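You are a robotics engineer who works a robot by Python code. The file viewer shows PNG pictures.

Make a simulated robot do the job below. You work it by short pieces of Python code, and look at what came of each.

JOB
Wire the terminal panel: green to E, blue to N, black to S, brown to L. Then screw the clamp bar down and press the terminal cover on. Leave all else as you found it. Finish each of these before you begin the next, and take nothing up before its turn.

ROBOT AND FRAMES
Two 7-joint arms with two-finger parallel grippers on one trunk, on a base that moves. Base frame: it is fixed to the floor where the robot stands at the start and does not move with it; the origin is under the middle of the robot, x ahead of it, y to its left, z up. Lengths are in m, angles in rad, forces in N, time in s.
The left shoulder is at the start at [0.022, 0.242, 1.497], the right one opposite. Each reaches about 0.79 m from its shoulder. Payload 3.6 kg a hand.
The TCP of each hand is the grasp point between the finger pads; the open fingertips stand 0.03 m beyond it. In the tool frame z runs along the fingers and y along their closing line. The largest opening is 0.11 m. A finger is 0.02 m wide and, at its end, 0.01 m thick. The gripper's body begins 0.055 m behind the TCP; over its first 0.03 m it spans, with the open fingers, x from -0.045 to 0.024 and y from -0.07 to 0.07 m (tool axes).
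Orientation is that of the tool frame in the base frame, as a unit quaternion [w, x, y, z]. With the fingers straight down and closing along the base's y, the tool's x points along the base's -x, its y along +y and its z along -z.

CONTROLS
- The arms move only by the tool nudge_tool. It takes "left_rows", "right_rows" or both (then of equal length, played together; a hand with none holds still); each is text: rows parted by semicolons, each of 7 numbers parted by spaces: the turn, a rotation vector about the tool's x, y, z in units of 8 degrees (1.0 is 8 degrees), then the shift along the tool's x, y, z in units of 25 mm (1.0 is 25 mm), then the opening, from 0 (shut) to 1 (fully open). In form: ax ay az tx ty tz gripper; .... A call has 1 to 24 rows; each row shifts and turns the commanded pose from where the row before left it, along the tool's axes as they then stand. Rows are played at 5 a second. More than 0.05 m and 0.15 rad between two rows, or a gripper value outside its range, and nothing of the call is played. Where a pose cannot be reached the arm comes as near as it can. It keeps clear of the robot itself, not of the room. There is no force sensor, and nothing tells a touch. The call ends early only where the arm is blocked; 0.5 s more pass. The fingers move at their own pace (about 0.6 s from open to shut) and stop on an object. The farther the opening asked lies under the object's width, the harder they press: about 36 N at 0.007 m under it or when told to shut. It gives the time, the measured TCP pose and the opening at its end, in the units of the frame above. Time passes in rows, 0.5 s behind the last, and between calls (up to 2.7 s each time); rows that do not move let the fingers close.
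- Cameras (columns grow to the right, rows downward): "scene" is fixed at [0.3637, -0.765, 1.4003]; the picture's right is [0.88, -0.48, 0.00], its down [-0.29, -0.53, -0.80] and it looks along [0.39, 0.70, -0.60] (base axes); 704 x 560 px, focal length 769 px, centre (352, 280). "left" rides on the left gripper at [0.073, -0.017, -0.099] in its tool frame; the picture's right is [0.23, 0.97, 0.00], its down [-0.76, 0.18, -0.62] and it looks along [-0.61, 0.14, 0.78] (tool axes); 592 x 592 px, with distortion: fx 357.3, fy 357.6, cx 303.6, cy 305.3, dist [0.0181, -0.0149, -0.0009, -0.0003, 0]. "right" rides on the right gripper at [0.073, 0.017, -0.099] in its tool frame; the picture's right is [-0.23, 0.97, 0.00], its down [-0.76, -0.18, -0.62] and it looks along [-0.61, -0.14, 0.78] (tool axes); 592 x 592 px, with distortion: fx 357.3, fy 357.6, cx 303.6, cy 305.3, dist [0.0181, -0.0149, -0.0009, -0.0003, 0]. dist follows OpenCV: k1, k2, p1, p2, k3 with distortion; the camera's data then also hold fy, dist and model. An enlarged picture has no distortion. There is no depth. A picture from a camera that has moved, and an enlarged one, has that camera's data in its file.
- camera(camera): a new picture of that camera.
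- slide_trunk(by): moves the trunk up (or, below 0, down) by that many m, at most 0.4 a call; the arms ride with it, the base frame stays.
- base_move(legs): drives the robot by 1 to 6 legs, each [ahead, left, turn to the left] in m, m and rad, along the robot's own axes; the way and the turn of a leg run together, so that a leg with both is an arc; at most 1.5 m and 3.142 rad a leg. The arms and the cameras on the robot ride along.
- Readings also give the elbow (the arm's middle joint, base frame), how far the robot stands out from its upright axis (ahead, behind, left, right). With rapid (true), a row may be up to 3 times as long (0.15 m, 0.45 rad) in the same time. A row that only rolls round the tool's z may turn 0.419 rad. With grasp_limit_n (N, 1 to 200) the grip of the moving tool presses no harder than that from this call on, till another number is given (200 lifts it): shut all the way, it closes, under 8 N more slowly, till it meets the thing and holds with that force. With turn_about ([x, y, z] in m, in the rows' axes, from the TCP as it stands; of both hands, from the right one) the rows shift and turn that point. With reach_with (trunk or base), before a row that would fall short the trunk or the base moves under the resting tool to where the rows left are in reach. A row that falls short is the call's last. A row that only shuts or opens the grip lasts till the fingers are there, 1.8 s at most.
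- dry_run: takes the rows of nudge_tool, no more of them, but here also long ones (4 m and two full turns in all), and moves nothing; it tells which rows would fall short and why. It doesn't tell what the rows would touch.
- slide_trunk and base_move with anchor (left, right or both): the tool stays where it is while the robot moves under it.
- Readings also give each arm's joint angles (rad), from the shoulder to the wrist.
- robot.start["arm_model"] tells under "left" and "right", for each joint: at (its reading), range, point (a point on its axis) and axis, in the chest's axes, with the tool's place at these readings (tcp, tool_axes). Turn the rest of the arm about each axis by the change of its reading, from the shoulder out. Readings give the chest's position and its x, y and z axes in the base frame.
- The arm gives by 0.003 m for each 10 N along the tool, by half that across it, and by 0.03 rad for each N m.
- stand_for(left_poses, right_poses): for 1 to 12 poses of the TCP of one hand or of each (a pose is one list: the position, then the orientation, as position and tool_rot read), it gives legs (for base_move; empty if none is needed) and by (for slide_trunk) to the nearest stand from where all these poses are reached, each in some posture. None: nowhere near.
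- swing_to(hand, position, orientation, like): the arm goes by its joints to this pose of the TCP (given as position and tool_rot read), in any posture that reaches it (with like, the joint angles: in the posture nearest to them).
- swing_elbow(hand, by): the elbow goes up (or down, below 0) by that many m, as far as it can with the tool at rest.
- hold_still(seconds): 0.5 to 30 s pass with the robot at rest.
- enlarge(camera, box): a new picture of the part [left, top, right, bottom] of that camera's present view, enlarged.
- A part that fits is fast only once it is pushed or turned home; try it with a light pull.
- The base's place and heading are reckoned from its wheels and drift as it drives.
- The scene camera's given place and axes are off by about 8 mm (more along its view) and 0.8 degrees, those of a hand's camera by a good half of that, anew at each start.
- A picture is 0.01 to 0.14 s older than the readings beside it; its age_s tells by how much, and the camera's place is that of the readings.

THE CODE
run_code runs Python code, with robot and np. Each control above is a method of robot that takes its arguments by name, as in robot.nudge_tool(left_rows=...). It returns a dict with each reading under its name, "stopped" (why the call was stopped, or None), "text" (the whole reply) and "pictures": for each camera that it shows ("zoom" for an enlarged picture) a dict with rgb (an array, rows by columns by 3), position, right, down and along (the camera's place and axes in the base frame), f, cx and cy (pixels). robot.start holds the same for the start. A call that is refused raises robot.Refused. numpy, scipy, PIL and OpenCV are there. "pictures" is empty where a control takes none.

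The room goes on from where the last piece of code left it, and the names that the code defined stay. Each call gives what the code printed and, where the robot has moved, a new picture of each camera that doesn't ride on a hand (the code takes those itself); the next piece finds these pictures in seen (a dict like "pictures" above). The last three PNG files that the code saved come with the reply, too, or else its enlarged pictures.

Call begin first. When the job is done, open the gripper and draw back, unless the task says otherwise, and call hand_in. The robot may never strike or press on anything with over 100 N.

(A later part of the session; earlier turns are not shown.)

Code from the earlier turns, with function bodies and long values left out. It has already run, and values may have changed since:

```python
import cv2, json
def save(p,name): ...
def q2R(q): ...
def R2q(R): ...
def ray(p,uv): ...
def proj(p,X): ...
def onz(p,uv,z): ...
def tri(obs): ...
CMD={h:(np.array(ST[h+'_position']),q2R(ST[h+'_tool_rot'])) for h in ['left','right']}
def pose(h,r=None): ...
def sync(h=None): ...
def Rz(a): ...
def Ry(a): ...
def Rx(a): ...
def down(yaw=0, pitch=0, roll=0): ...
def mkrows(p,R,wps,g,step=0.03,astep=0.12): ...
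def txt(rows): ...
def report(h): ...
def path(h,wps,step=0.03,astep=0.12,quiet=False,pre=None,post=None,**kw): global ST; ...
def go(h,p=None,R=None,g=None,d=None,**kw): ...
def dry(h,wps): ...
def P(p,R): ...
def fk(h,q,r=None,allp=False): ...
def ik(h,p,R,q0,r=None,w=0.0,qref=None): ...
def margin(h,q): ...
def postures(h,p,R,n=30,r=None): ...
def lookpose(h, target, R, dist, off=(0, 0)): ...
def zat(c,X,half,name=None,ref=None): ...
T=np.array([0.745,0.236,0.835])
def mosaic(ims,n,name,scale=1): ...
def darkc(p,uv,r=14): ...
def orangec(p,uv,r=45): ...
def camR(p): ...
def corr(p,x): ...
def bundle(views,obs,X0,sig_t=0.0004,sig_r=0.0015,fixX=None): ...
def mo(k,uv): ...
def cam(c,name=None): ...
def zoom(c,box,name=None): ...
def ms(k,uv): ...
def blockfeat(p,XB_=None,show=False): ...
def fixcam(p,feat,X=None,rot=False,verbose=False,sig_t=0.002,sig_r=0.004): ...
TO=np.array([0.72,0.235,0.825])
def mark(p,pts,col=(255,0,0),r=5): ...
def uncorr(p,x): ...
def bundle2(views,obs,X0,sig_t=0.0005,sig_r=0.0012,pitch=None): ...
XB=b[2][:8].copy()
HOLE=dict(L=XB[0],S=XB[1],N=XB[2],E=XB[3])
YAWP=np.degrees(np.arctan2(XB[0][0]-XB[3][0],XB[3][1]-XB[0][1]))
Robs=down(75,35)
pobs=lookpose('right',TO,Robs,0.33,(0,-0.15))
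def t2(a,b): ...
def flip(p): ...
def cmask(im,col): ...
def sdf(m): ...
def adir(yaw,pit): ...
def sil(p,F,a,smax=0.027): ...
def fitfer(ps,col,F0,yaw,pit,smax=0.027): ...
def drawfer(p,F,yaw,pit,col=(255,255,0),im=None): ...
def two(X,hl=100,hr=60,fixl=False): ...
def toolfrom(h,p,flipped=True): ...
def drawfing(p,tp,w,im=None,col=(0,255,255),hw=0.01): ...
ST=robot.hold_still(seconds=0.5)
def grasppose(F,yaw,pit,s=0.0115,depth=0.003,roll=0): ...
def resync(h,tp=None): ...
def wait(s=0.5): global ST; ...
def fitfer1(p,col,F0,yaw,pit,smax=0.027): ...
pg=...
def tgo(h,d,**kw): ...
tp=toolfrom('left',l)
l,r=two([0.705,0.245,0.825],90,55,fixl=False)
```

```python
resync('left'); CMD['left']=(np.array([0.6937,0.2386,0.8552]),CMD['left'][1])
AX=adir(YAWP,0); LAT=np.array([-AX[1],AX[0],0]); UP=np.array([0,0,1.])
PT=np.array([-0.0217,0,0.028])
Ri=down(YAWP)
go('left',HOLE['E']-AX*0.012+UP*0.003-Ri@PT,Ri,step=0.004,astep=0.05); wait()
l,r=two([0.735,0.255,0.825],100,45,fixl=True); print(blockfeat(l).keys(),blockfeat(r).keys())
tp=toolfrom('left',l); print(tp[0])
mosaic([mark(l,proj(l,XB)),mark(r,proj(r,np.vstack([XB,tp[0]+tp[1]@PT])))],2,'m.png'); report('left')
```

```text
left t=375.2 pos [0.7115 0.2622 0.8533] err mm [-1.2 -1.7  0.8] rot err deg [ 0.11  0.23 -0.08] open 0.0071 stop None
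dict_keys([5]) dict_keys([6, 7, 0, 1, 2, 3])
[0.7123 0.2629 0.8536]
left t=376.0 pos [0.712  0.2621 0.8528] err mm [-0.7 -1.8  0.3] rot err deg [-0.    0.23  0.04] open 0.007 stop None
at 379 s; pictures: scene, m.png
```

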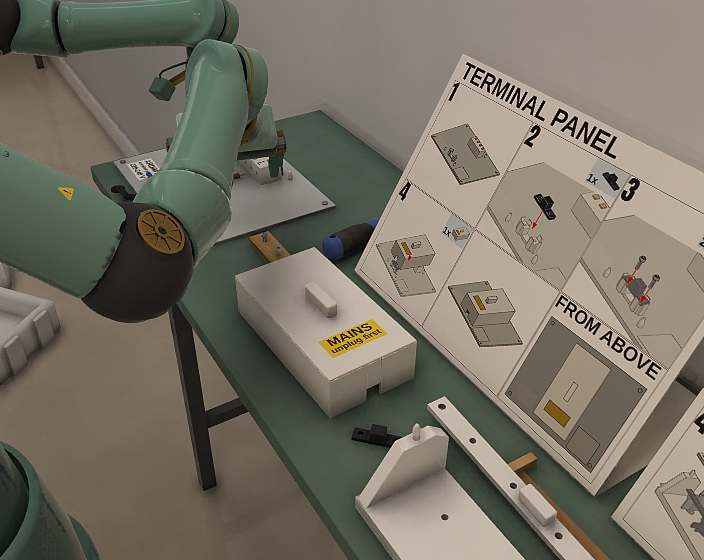

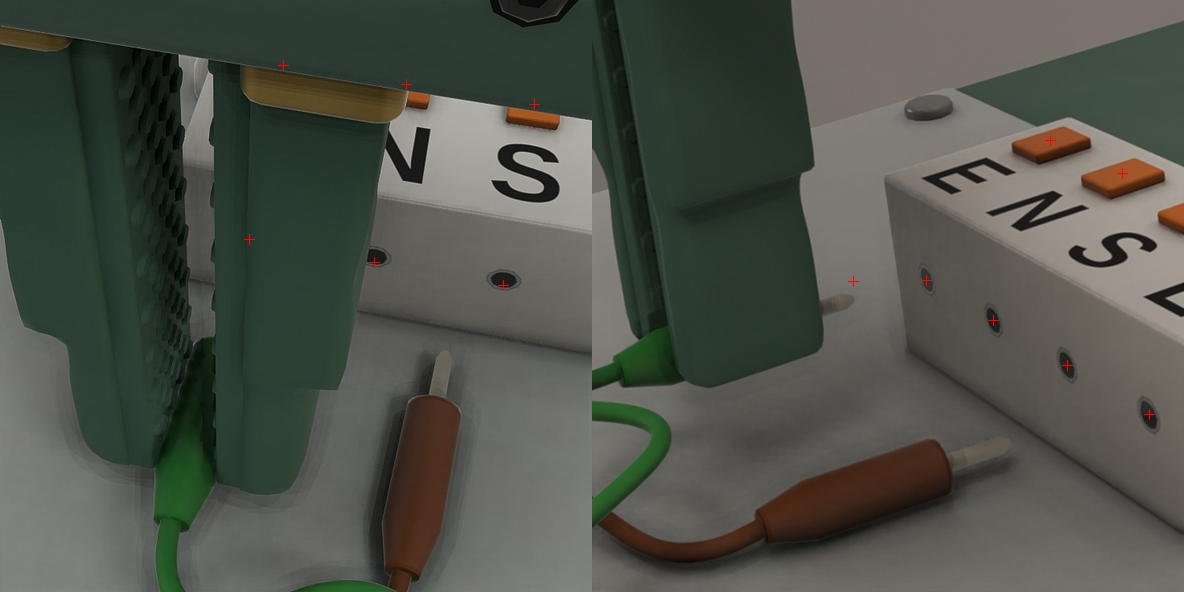

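```python
def holefeat(p,js):
    uv=proj(p,XB); sc=p['f']/np.linalg.norm(XB[1]-p['position'])/1000
    return {j:darkc(p,darkc(p,uv[j],int(4*sc)),int(3*sc)) for j in js}
RFIX=None
def rightfix():
    global RFIX
    z=zat('right',T+[0.012,0,0.003],60); q=fixcam(z,blockfeat(z),verbose=True); RFIX=q; return q
def usefix(p,q):
    p=dict(p); p['position']=q['position']; p['right'],p['down'],p['along']=q['right'],q['down'],q['along']; return p
rightfix()
l=flip(zat('left',[0.725,0.238,0.822],105)); l=fixcam(l,holefeat(l,[0,1]),verbose=True)
r=flip(usefix(zat('right',[0.722,0.263,0.824],40),RFIX))
tp=toolfrom('left',l); print(tp[0])
def big(p,uv,h=60,k=4):
    u,v=int(uv[0]),int(uv[1]); im=np.pad(p['rgb'],((h,h),(h,h),(0,0)))[v:v+2*h,u:u+2*h]
    print('crop origin',u-h,v-h,'scale',k); return cv2.resize(im,None,fx=k,fy=k,interpolation=cv2.INTER_CUBIC)
mosaic([mark(l,proj(l,XB[:4])),mark(r,proj(r,XB[:4]))],2,'m.png')
```

```text
fix 8 pts, shift mm [-0.09  0.06  0.3 ] rms px 0.23
fix 2 pts, shift mm [-0.42 -0.08 -0.77] rms px 0.02
[0.7118 0.2629 0.8529]
at 386 s; pictures: m.png
```

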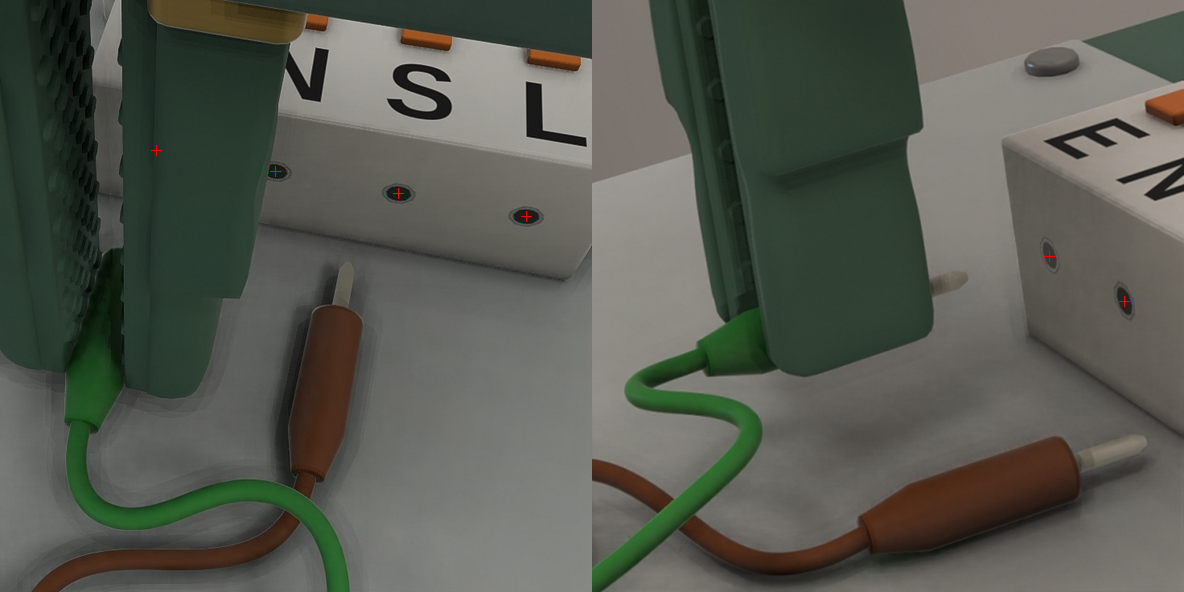

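```python
o=np.array([592,0])
Bk,e=tri([(l,(81,426)),(r,np.array((703,358))-o)]); print('back',Bk,e,'in tool',tp[1].T@(Bk-tp[0]))
def onplane(p,uv,X0,n):
    o_,d=ray(p,uv); return o_+d*((X0-o_)@n)/(d@n)
tipuv=np.array((968,277))-o
tip=onplane(r,tipuv,Bk,tp[1][:,1]); print('tip',tip,'in tool',tp[1].T@(tip-tp[0]),'len',np.linalg.norm(tip-Bk),'pitch',np.degrees(np.arcsin((tip-Bk)[2]/np.linalg.norm(tip-Bk))))
r_a=r; tp_a=tp; l_a=l
R2=down(80,10); p2=lookpose('right',TO+[0.01,0.02,0],R2,0.34,(0,-0.1)); print(p2)
go('right',p2,R2); wait(1)
rightfix()
r_b=flip(usefix(zat('right',[0.722,0.263,0.824],40),RFIX))
l=flip(zat('left',[0.725,0.238,0.822],105)); l=fixcam(l,holefeat(l,[0,1]),verbose=True); tp=toolfrom('left',l); print(tp[0])
mosaic([mark(r_b,proj(r_b,np.vstack([XB[:4],Bk,tip])))],1,'m.png')
```

```text
back [0.6955 0.2628 0.8236] [0.0001 0.0001] in tool [0.0163 0.0003 0.0293]
tip [0.7337 0.2637 0.8227] in tool [-0.022   0.0003  0.0301] len 0.038262604964548926 pitch -1.4124147059350518
[0.682  0.1229 0.9895]
right t=390.3 pos [0.6804 0.1234 0.9873] err mm [-1.6  0.5 -2.2] rot err deg [-0.21  0.25 -0.08] open 0.1102 stop None
fix 8 pts, shift mm [-0.49  0.1  -1.3 ] rms px 0.30
fix 2 pts, shift mm [-0.55 -0.11 -0.72] rms px 0.02
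[0.7118 0.2629 0.8529]
at 396 s; pictures: scene, m.png
```

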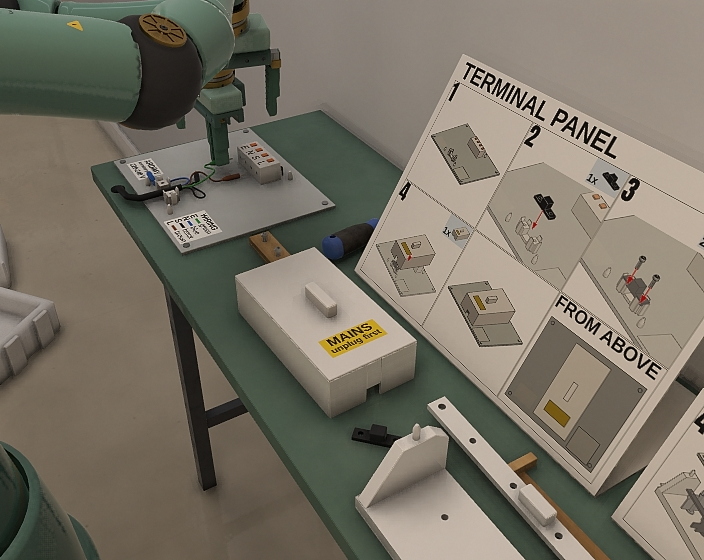

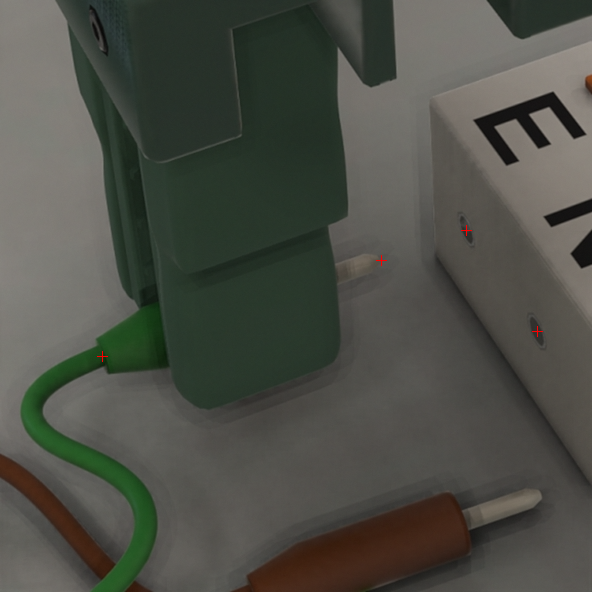

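```python
go('right',pobs,Robs)
resync('left',tp)
go('left',d=[0,0,0.8402-tp[0][2]],step=0.003)
go('left',d=[0,0,-0.0037],step=0.001,grasp_limit_n=4); wait()
go('left',grasp_limit_n=25); wait()
rightfix()
r1=flip(usefix(zat('right',[0.722,0.263,0.818],40),RFIX))
go('left',d=[0,0,0.0125],step=0.003); wait()
l=flip(zat('left',[0.725,0.238,0.822],105)); l=fixcam(l,holefeat(l,[0,1]),verbose=True); tp=toolfrom('left',l); print(tp[0])
r=flip(usefix(zat('right',[0.722,0.263,0.824],40),RFIX))
mosaic([mark(l,proj(l,XB[:4])),mark(r,proj(r,XB[:4])),r1],2,'m.png')
```

```text
right t=400.0 pos [0.6519 0.0668 0.9265] err mm [-2.4  0.2  0.1] rot err deg [-0.03  0.07 -0.06] open 0.1102 stop None
left t=401.7 pos [0.7117 0.2626 0.8404] err mm [-0.1 -0.3  0.2] rot err deg [ 0.11  0.   -0.11] open 0.0071 stop None
left t=403.1 pos [0.7119 0.2634 0.8392] err mm [0.1 0.5 2.7] rot err deg [ 0.12 -0.23 -0.  ] open 0.0071 stop None
left t=404.7 pos [0.7119 0.2634 0.8392] err mm [0.1 0.5 2.7] rot err deg [ 0.12 -0.23 -0.  ] open 0.0071 stop None
fix 8 pts, shift mm [-0.17  1.34 -0.45] rms px 0.13
left t=410.0 pos [0.7121 0.2645 0.8492] err mm [0.3 1.6 0.2] rot err deg [ 0.12 -0.11 -0.  ] open 0.0071 stop None
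fix 2 pts, shift mm [-0.65 -0.41  0.05] rms px 0.03
[0.7123 0.2639 0.8495]
at 414 s; pictures: scene, m.png
```

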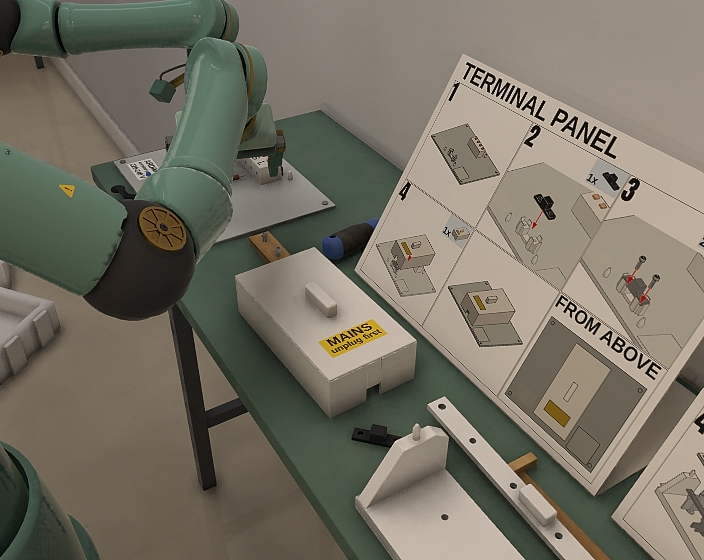

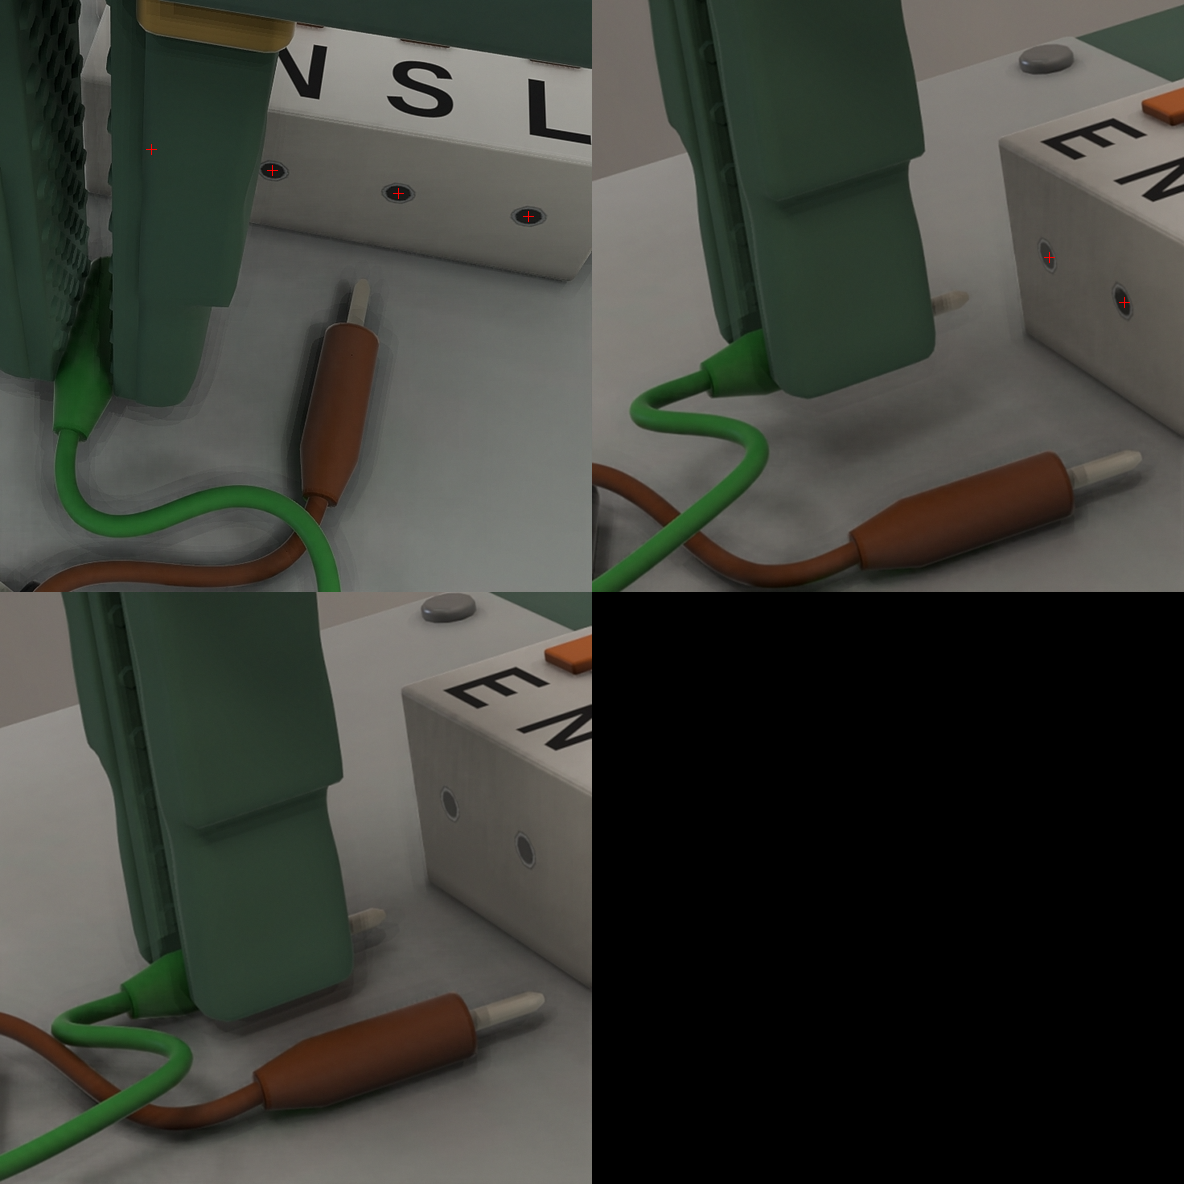

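```python
go('left',d=[0,0,-0.0095],step=0.003)
go('left',g=0.1); go('left',d=[0,0,-0.003],step=0.003); 
r1=flip(usefix(zat('right',[0.722,0.263,0.818],40),RFIX))
go('left',g=0.0,grasp_limit_n=25); wait()
go('left',d=[0,0,0.0125],step=0.003); wait()
l=flip(zat('left',[0.725,0.238,0.822],105)); l=fixcam(l,holefeat(l,[0,1]),verbose=True); tp=toolfrom('left',l); print(tp[0])
r=flip(usefix(zat('right',[0.722,0.263,0.824],40),RFIX))
mosaic([mark(l,proj(l,XB[:4])),mark(r,proj(r,XB[:4])),r1],2,'m.png')
```

```text
left t=418.7 pos [0.7114 0.2636 0.8396] err mm [-0.4  0.7  0.1] rot err deg [ 0.11  0.   -0.11] open 0.0071 stop None
left t=419.7 pos [0.7123 0.2633 0.8383] err mm [ 0.5  0.4 -1.2] rot err deg [ 0.12 -0.11 -0.  ] open 0.0109 stop None
left t=420.7 pos [0.7114 0.2622 0.8363] err mm [-0.4 -0.7 -0.2] rot err deg [ 0.12 -0.11 -0.  ] open 0.0109 stop None
left t=422.7 pos [0.7115 0.2623 0.8362] err mm [-0.3 -0.6 -0.3] rot err deg [ 0.   -0.11  0.  ] open 0.0068 stop None
left t=425.3 pos [0.714  0.2636 0.8505] err mm [2.2 0.7 1.5] rot err deg [ 0.12 -0.11 -0.  ] open 0.0068 stop None
fix 2 pts, shift mm [-0.5  -0.21 -0.62] rms px 0.13
[0.7129 0.2627 0.8488]
at 429 s; pictures: scene, m.png
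```

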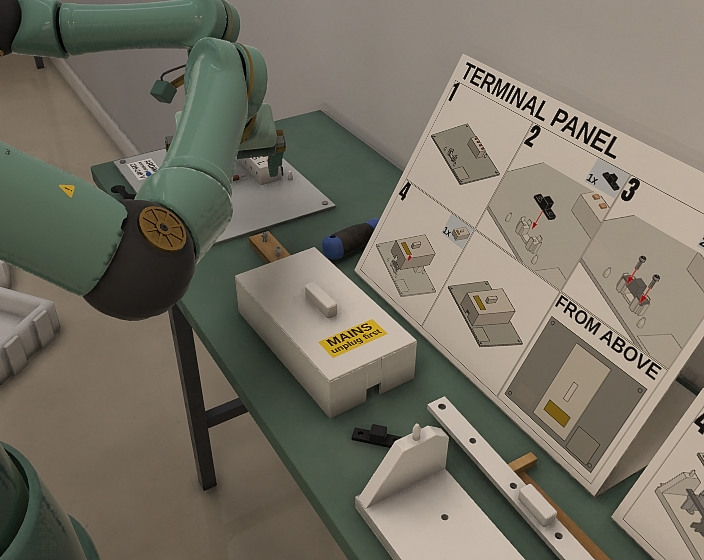

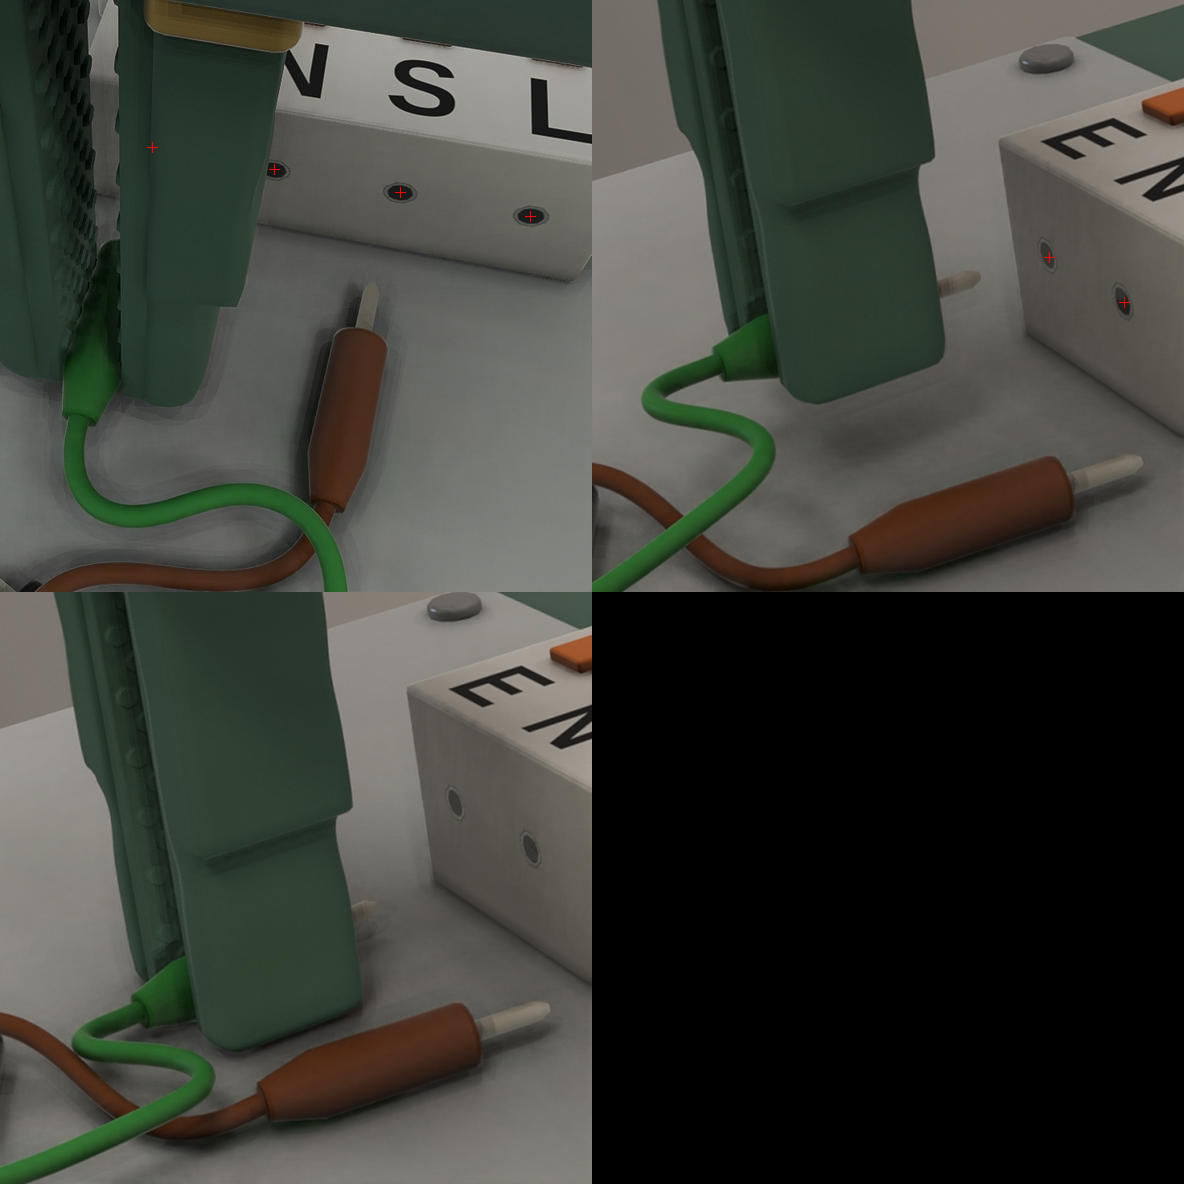

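```python
r=fixcam(r,holefeat(r,[2,3]),verbose=True,sig_t=0.0005)
def pinmeasure(l,r,bl,br,tr):
    tp=toolfrom('left',l)
    Bk,e=tri([(l,bl),(r,np.array(br)-o)]); tip=onplane(r,np.array(tr)-o,Bk,tp[1][:,1])
    PT=tp[1].T@(tip-tp[0]); PB=tp[1].T@(Bk-tp[0])
    print('back tool',PB,e,'tip tool',PT,'len',np.linalg.norm(tip-Bk),'pitch',np.degrees(np.arcsin((tip-Bk)[2]/np.linalg.norm(tip-Bk))))
    return PT,PB
PT,PB=pinmeasure(l,r,(78,416),(719,362),(980,276))
def inblock(X,k): d=X-HOLE[k]; return (np.array([d@AX,d@LAT,d[2]])*1000).round(2)
def lview(js,X=[0.735,0.225,0.822],half=90):
    l=flip(zat('left',X,half)); return fixcam(l,holefeat(l,js))
def rview(k,js,half=35):
    r=flip(usefix(zat('right',HOLE[k]-AX*0.014,half),RFIX)); return fixcam(r,holefeat(r,js),sig_t=0.0005) if js else r
def servo(k,gap,jl,n=3,tol=0.25,dz=0,dy=0):
    for i in range(n+1):
        l=lview(jl); tp=toolfrom('left',l); tip=tp[0]+tp[1]@PT
        d=HOLE[k]-AX*gap+UP*dz+LAT*dy-tip; print('tip',inblock(tip,k))
        e=inblock(tip,k)-np.array([-gap,dy,dz])*1000
        if (abs(e[1])<tol and abs(e[2])<tol and abs(e[0])<1) or i==n: break
        go('left',d=d,step=0.002,quiet=True); wait()
    return l,tp,tip
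l,tp,tip=servo('E',0.004,[0,1]); r=rview('E',[2,3])
mosaic([mark(l,proj(l,XB[:4])),mark(r,proj(r,np.vstack([XB[:4],tip])))],2,'m.png')
```

```text
fix 2 pts, shift mm [ 0.27 -0.04 -0.18] rms px 0.58
back tool [0.0152 0.0005 0.0262] [0. 0.] tip tool [-0.0229  0.0005  0.0265] len 0.03812392284104494 pitch -0.5957331991237627
tip [-10.69  -0.64   0.73]
tip [-4.94  0.82 -0.68]
tip [-4.03 -0.58  0.6 ]
tip [-4.33  1.07 -0.01]
at 444 s; pictures: scene, m.png
```

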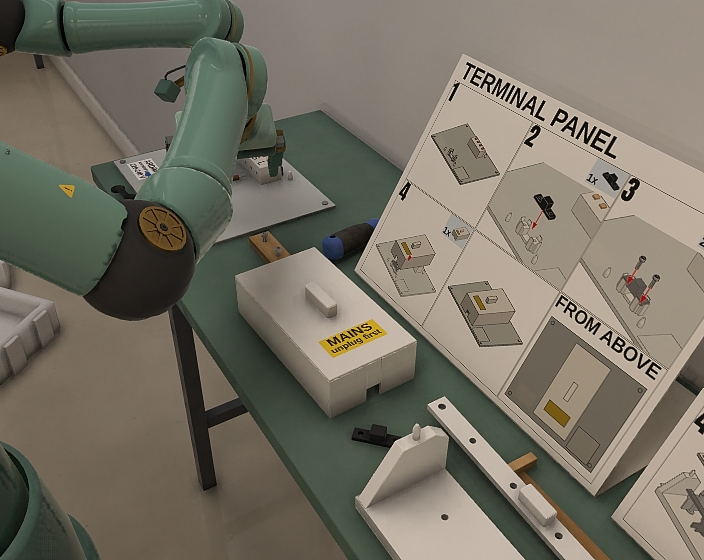

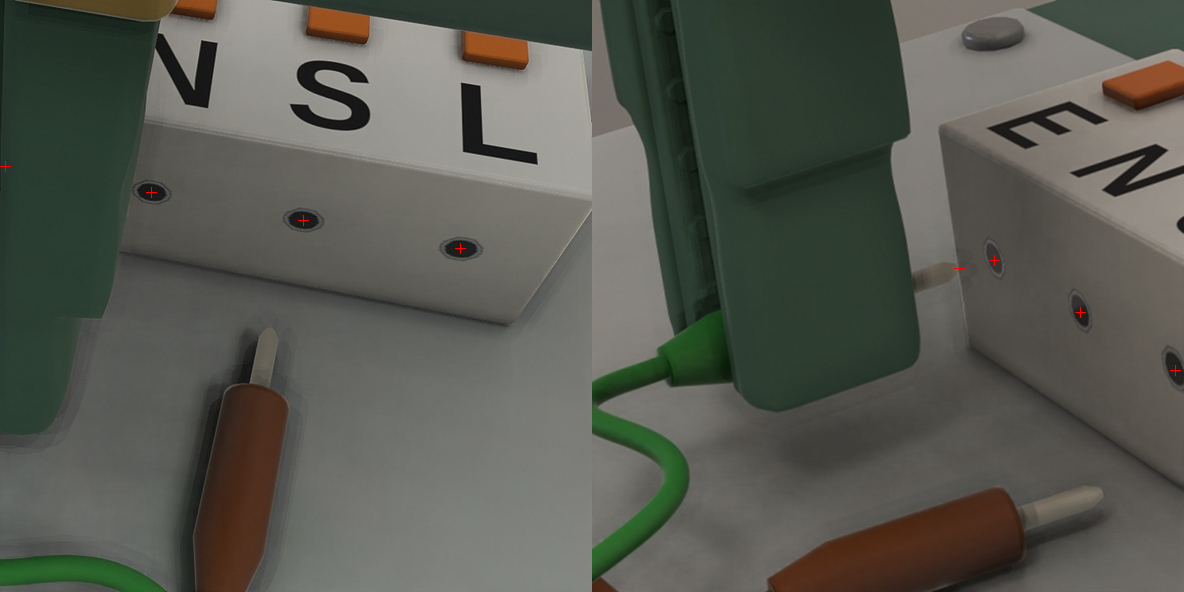

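```python
def tipnow(k,jl):
    l=lview(jl); tp=toolfrom('left',l); return inblock(tp[0]+tp[1]@PT,k)
for d in [0,0,0.00005,-0.00005,-0.0002,-0.0002,-0.0002,-0.0002,-0.0002,0.0002,0.0002,0.0002]:
    go('left',d=LAT*d,quiet=True); a1=tipnow('E',[0,1,2]); print(d*1000,a1,ST['left_joint angles'])
wait(2); print(tipnow('E',[0,1,2]))
```

```text
0 [-4.23  1.04 -0.14] [0.88, 0.326, -0.75, 1.107, 1.342, -1.95, 1.112]
0 [-4.24  1.04 -0.14] [0.88, 0.326, -0.75, 1.107, 1.342, -1.95, 1.112]
0.05 [-4.24  1.04 -0.14] [0.88, 0.326, -0.75, 1.107, 1.342, -1.95, 1.112]
-0.05 [-4.23  1.04 -0.16] [0.88, 0.326, -0.75, 1.107, 1.342, -1.95, 1.112]
-0.2 [-4.42  0.15  0.28] [0.88, 0.326, -0.752, 1.108, 1.344, -1.953, 1.115]
-0.2 [-5.08 -0.4   1.49] [0.88, 0.325, -0.752, 1.108, 1.344, -1.953, 1.115]
-0.2 [-5.03 -0.07  0.28] [0.878, 0.326, -0.752, 1.11, 1.344, -1.953, 1.117]
-0.2 [-4.37 -0.45  1.39] [0.883, 0.323, -0.752, 1.103, 1.342, -1.951, 1.114]
-0.2 [-5.55 -0.6   1.3 ] [0.88, 0.323, -0.752, 1.107, 1.342, -1.951, 1.117]
0.2 [-5.16 -0.65  1.73] [0.881, 0.323, -0.752, 1.105, 1.342, -1.953, 1.115]
0.2 [-3.37 -0.06  0.  ] [0.883, 0.321, -0.752, 1.098, 1.34, -1.948, 1.108]
0.2 [-4.55  0.11 -0.35] [0.881, 0.325, -0.75, 1.103, 1.342, -1.95, 1.112]
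[-4.63  0.08 -0.29]
at 474 s; pictures: scene, 415_zoom.png, 418_zoom.png, 421_zoom.png
```

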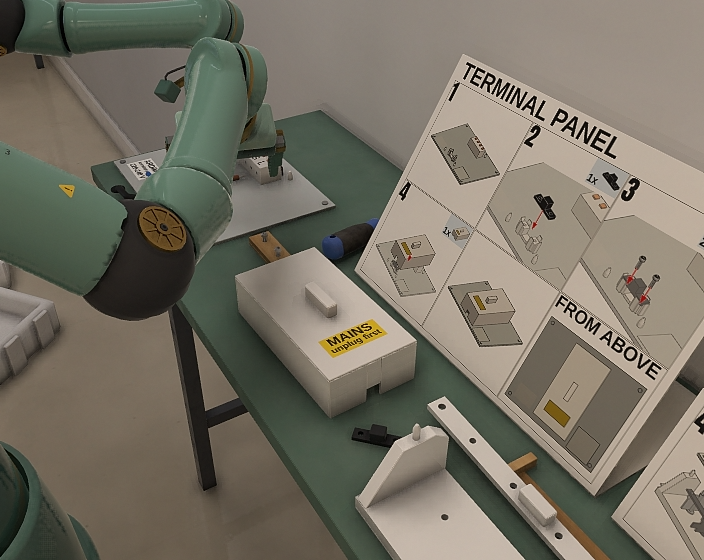

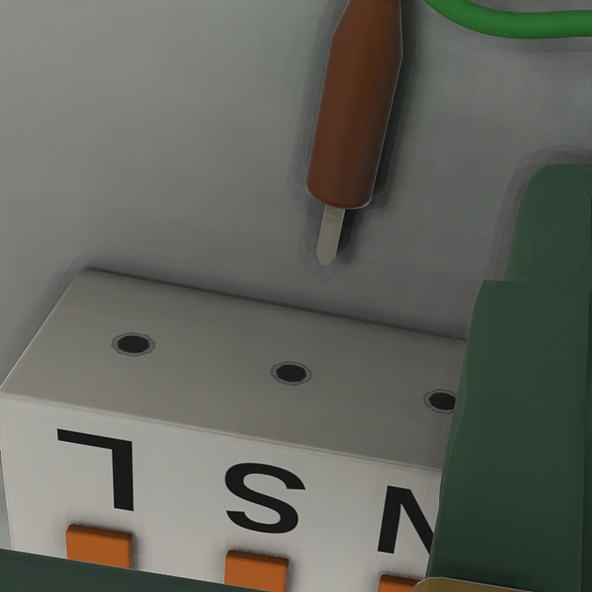

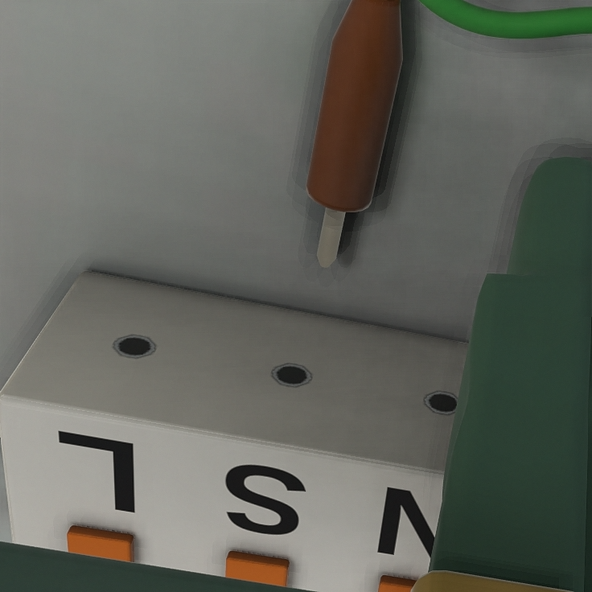

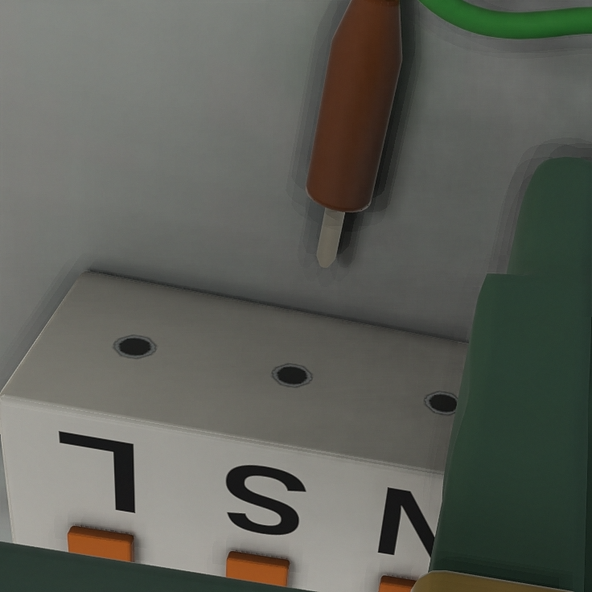

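```python
go('left',d=-UP*0.0006+AX*0.003,step=0.002,quiet=True); print(tipnow('E',[0,1]))
go('left',d=AX*0.004,step=0.001,quiet=True); print(tipnow('E',[0,1]))
r=rview('E',[1,2]); l=flip(zat('left',[0.725,0.255,0.822],80))
mosaic([l,r],2,'m.png')
```

```text
[-0.66  0.35 -0.83]
[ 2.32  0.11 -0.22]
at 485 s; pictures: scene, m.png
```

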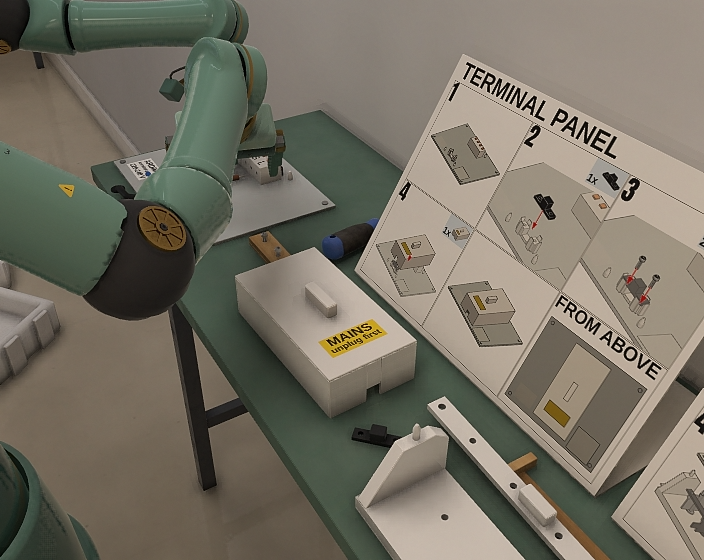

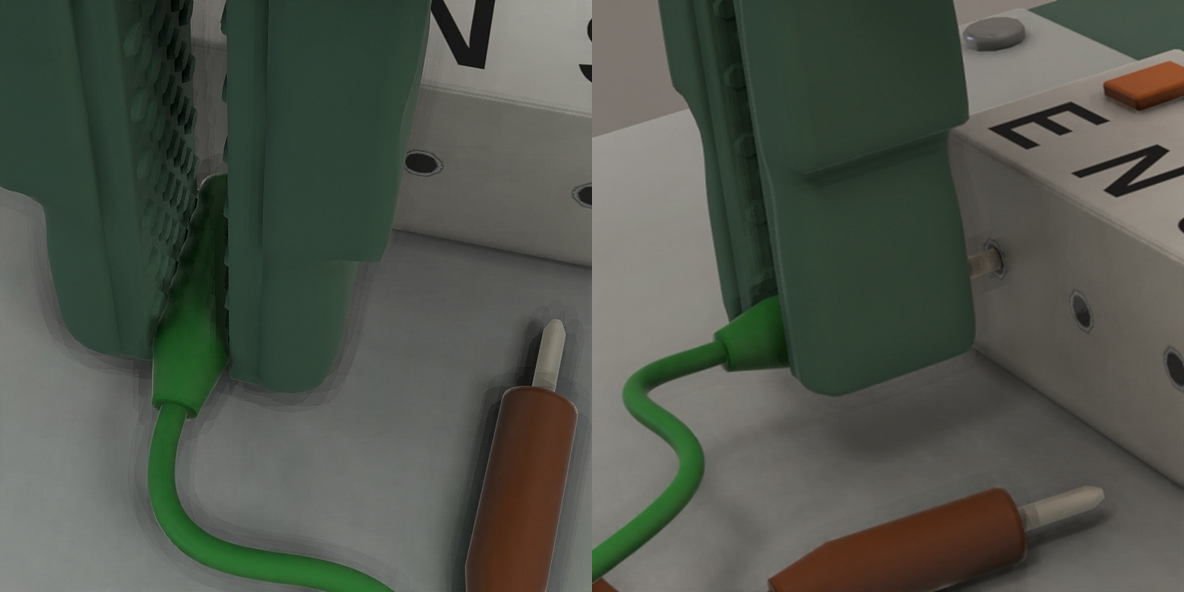

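```python
cmd=2.3
for i in range(5):
    go('left',d=AX*0.002,step=0.001,quiet=True); cmd+=2
    t=tipnow('E',[0,1]); print(cmd,t,ST['left_tool_rot'],ST['left_opening'])
    if cmd-t[0]>3: break
r=rview('E',[1,2]); l=flip(zat('left',[0.725,0.255,0.822],80))
mosaic([l,r],2,'m.png')
```

```text
4.3 [ 3.82  0.19 -0.12] [-0.003, -0.014, 1.0, 0.0] 0.0068
6.3 [ 6.18  0.2  -0.17] [-0.003, -0.014, 1.0, 0.0] 0.0068
8.3 [ 7.21  0.19 -0.26] [-0.004, -0.013, 1.0, 0.001] 0.0068
10.3 [ 8.88  0.23 -0.2 ] [-0.004, -0.013, 1.0, 0.001] 0.0068
12.3 [10.72  0.23 -0.26] [-0.005, -0.014, 1.0, 0.001] 0.0068
at 501 s; pictures: scene, m.png
```

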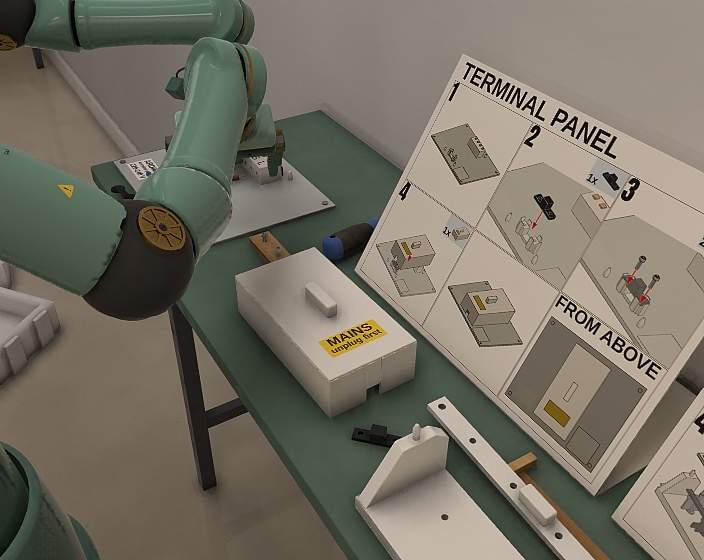

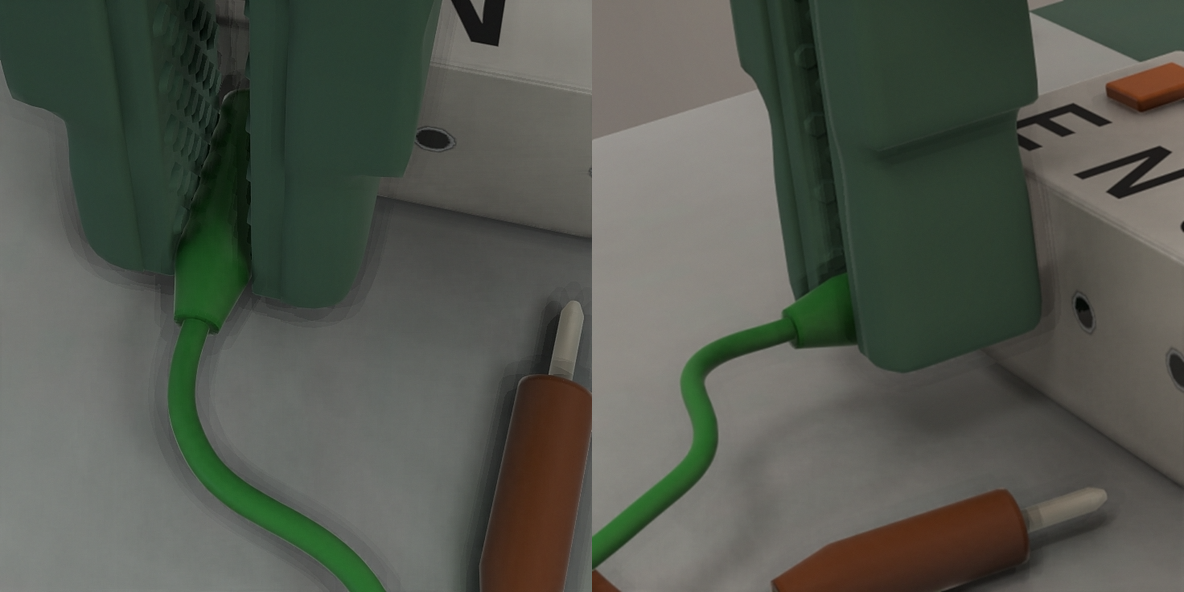

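```python
def tail(r,uv,k): return inblock(onplane(r,np.array(uv,float),HOLE[k],LAT),k)
print(tail(r,(790-592,327),'E'))
ims=[r]
go('left',d=AX*0.0015,step=0.001,quiet=True); cmd+=1.5; print(cmd,tipnow('E',[0,1]),ST['left_tool_rot']); ims.append(rview('E',[1,2]))
go('left',d=-AX*0.0035,step=0.001,quiet=True); cmd-=3.5; print(cmd,tipnow('E',[0,1]),ST['left_tool_rot']); ims.append(rview('E',[1,2]))
go('left',d=-AX*0.0015,step=0.001,quiet=True); cmd-=1.5; print(cmd,tipnow('E',[0,1]),ST['left_tool_rot']); ims.append(rview('E',[1,2]))
mosaic(ims,2,'m.png')
```

```text
[-27.35   0.    -0.07]
13.8 [11.73  0.24 -0.12] [-0.005, -0.013, 1.0, 0.001]
10.3 [11.91  0.19 -0.28] [-0.001, -0.014, 1.0, -0.001]
8.8 [10.9   0.28 -0.09] [0.002, -0.013, 1.0, -0.002]
at 516 s; pictures: scene, m.png
```

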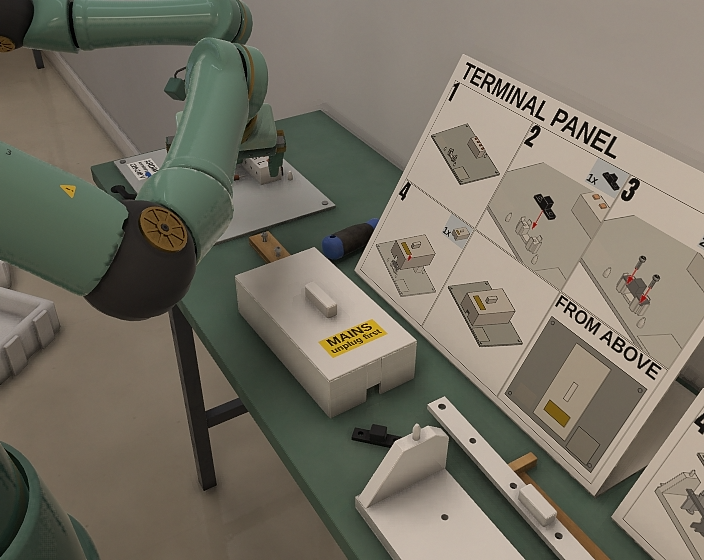

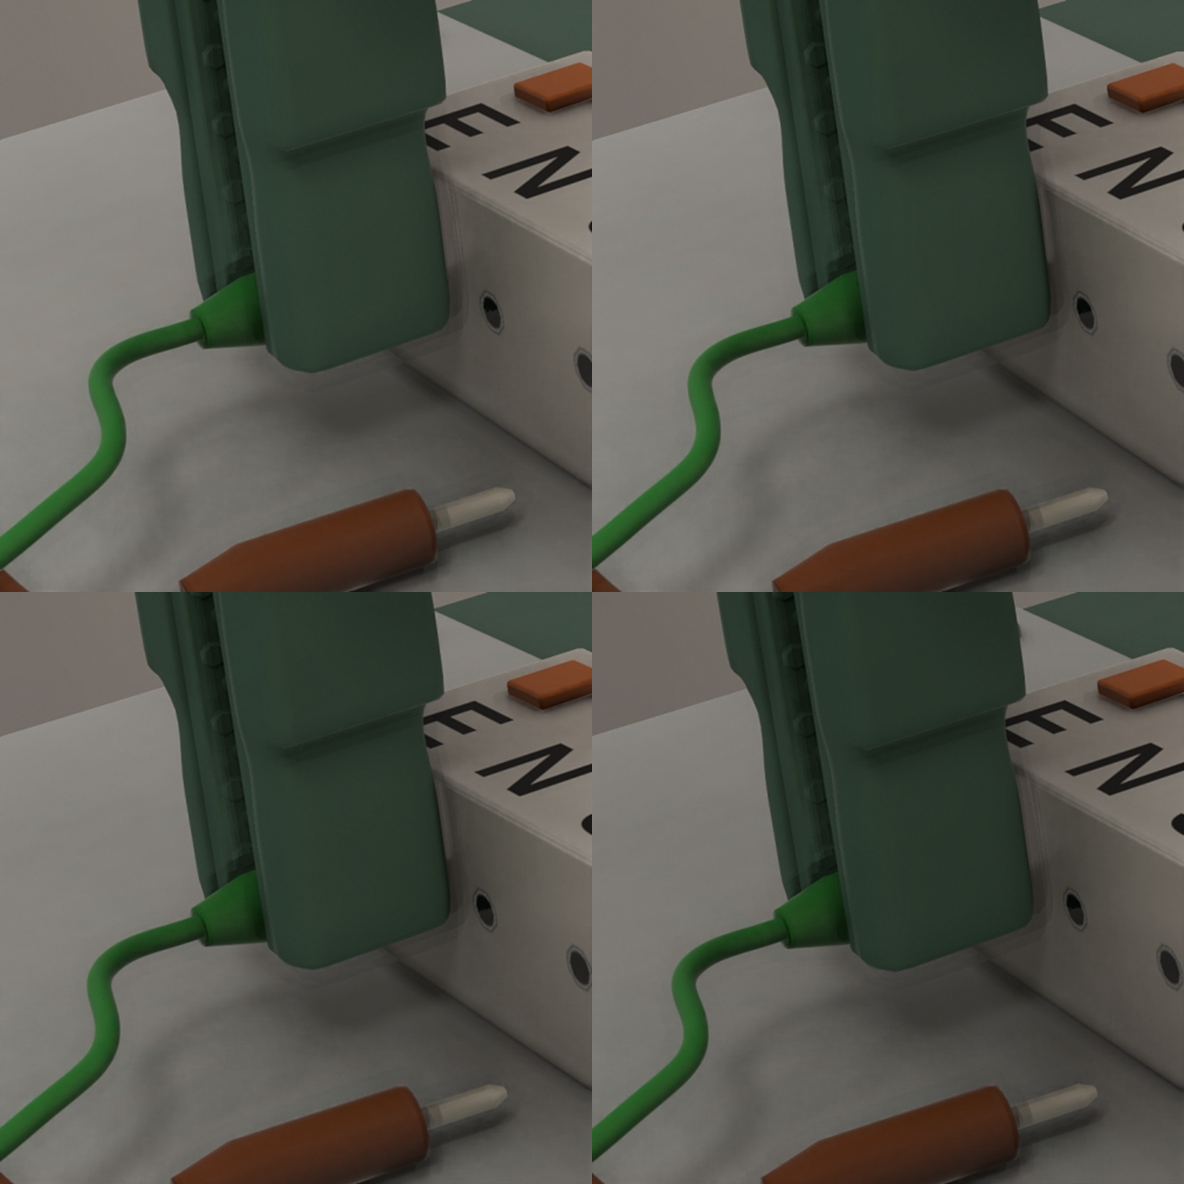

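```python
go('left',d=AX*0.004,step=0.001,quiet=True); cmd+=4; print(cmd,tipnow('E',[0,1]),ST['left_tool_rot'])
for i in range(4):
    go('left',d=AX*0.001,step=0.001,quiet=True); cmd+=1; t=tipnow('E',[0,1]); print(cmd,t,ST['left_tool_rot'])
    if cmd-t[0]>3.8: break
ims=[rview('E',[1,2]),flip(zat('left',HOLE['E']-AX*0.012,55))]
mosaic(ims,2,'m.png')
```

```text
12.8 [11.01  0.24 -0.32] [-0.003, -0.013, 1.0, 0.0]
13.8 [11.91  0.21 -0.36] [-0.004, -0.012, 1.0, 0.0]
14.8 [11.74  0.28 -0.08] [-0.005, -0.012, 1.0, 0.0]
15.8 [11.79  0.25 -0.16] [-0.006, -0.012, 1.0, 0.0]
at 530 s; pictures: scene, m.png
```

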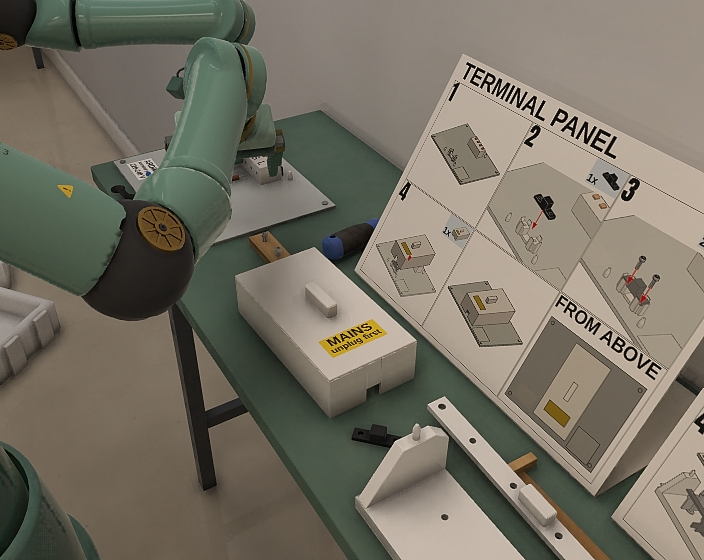

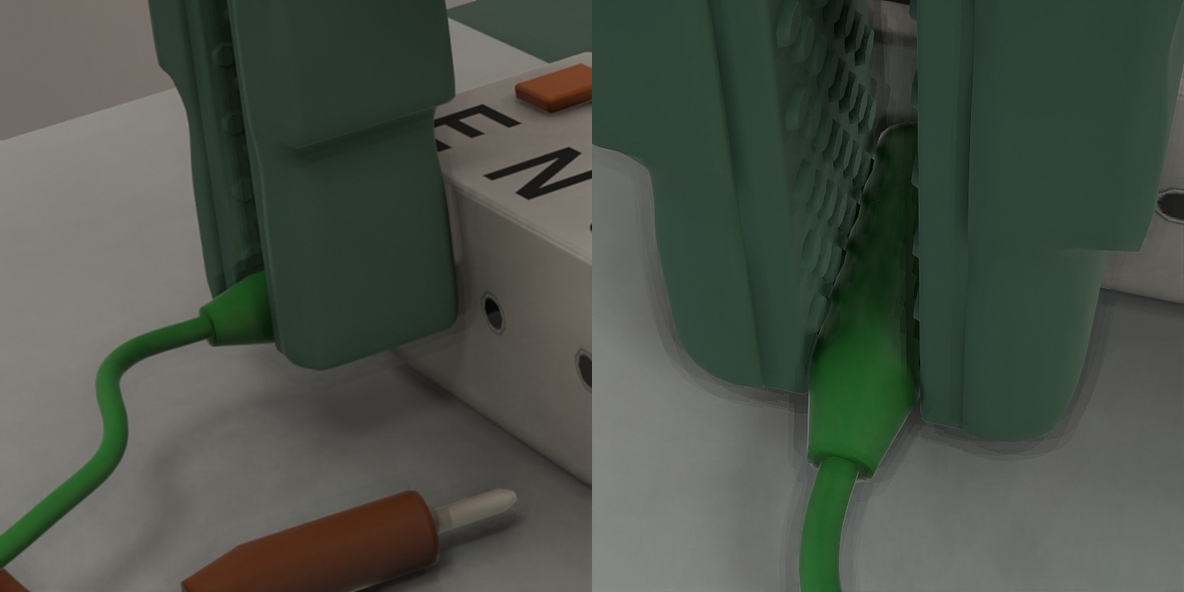

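```python
go('left',d=-AX*0.0038,step=0.001,quiet=True); cmd-=3.8; print(cmd,tipnow('E',[0,1]),ST['left_tool_rot'])
go('left',g=0.115); go('left',d=-AX*0.003); go('left',d=UP*0.025,step=0.005); 
ims=[rview('E',[1,2]),flip(zat('left',HOLE['E']-AX*0.012,55))]
mosaic(ims,2,'m.png')
```

```text
12.0 [11.92  0.21 -0.33] [-0.005, -0.013, 1.0, 0.001]
left t=536.0 pos [0.7364 0.2648 0.8481] err mm [0.2 1.2 0.4] rot err deg [ 0.11  0.23 -0.  ] open 0.0131 stop None
left t=537.0 pos [0.7348 0.2638 0.8482] err mm [1.6 0.3 0.5] rot err deg [ 0.11  0.23 -0.  ] open 0.0131 stop None
left t=539.4 pos [0.7322 0.2635 0.8737] err mm [-1. -0.  1.] rot err deg [ 0.11  0.23 -0.  ] open 0.0131 stop None
at 542 s; pictures: scene, m.png
```

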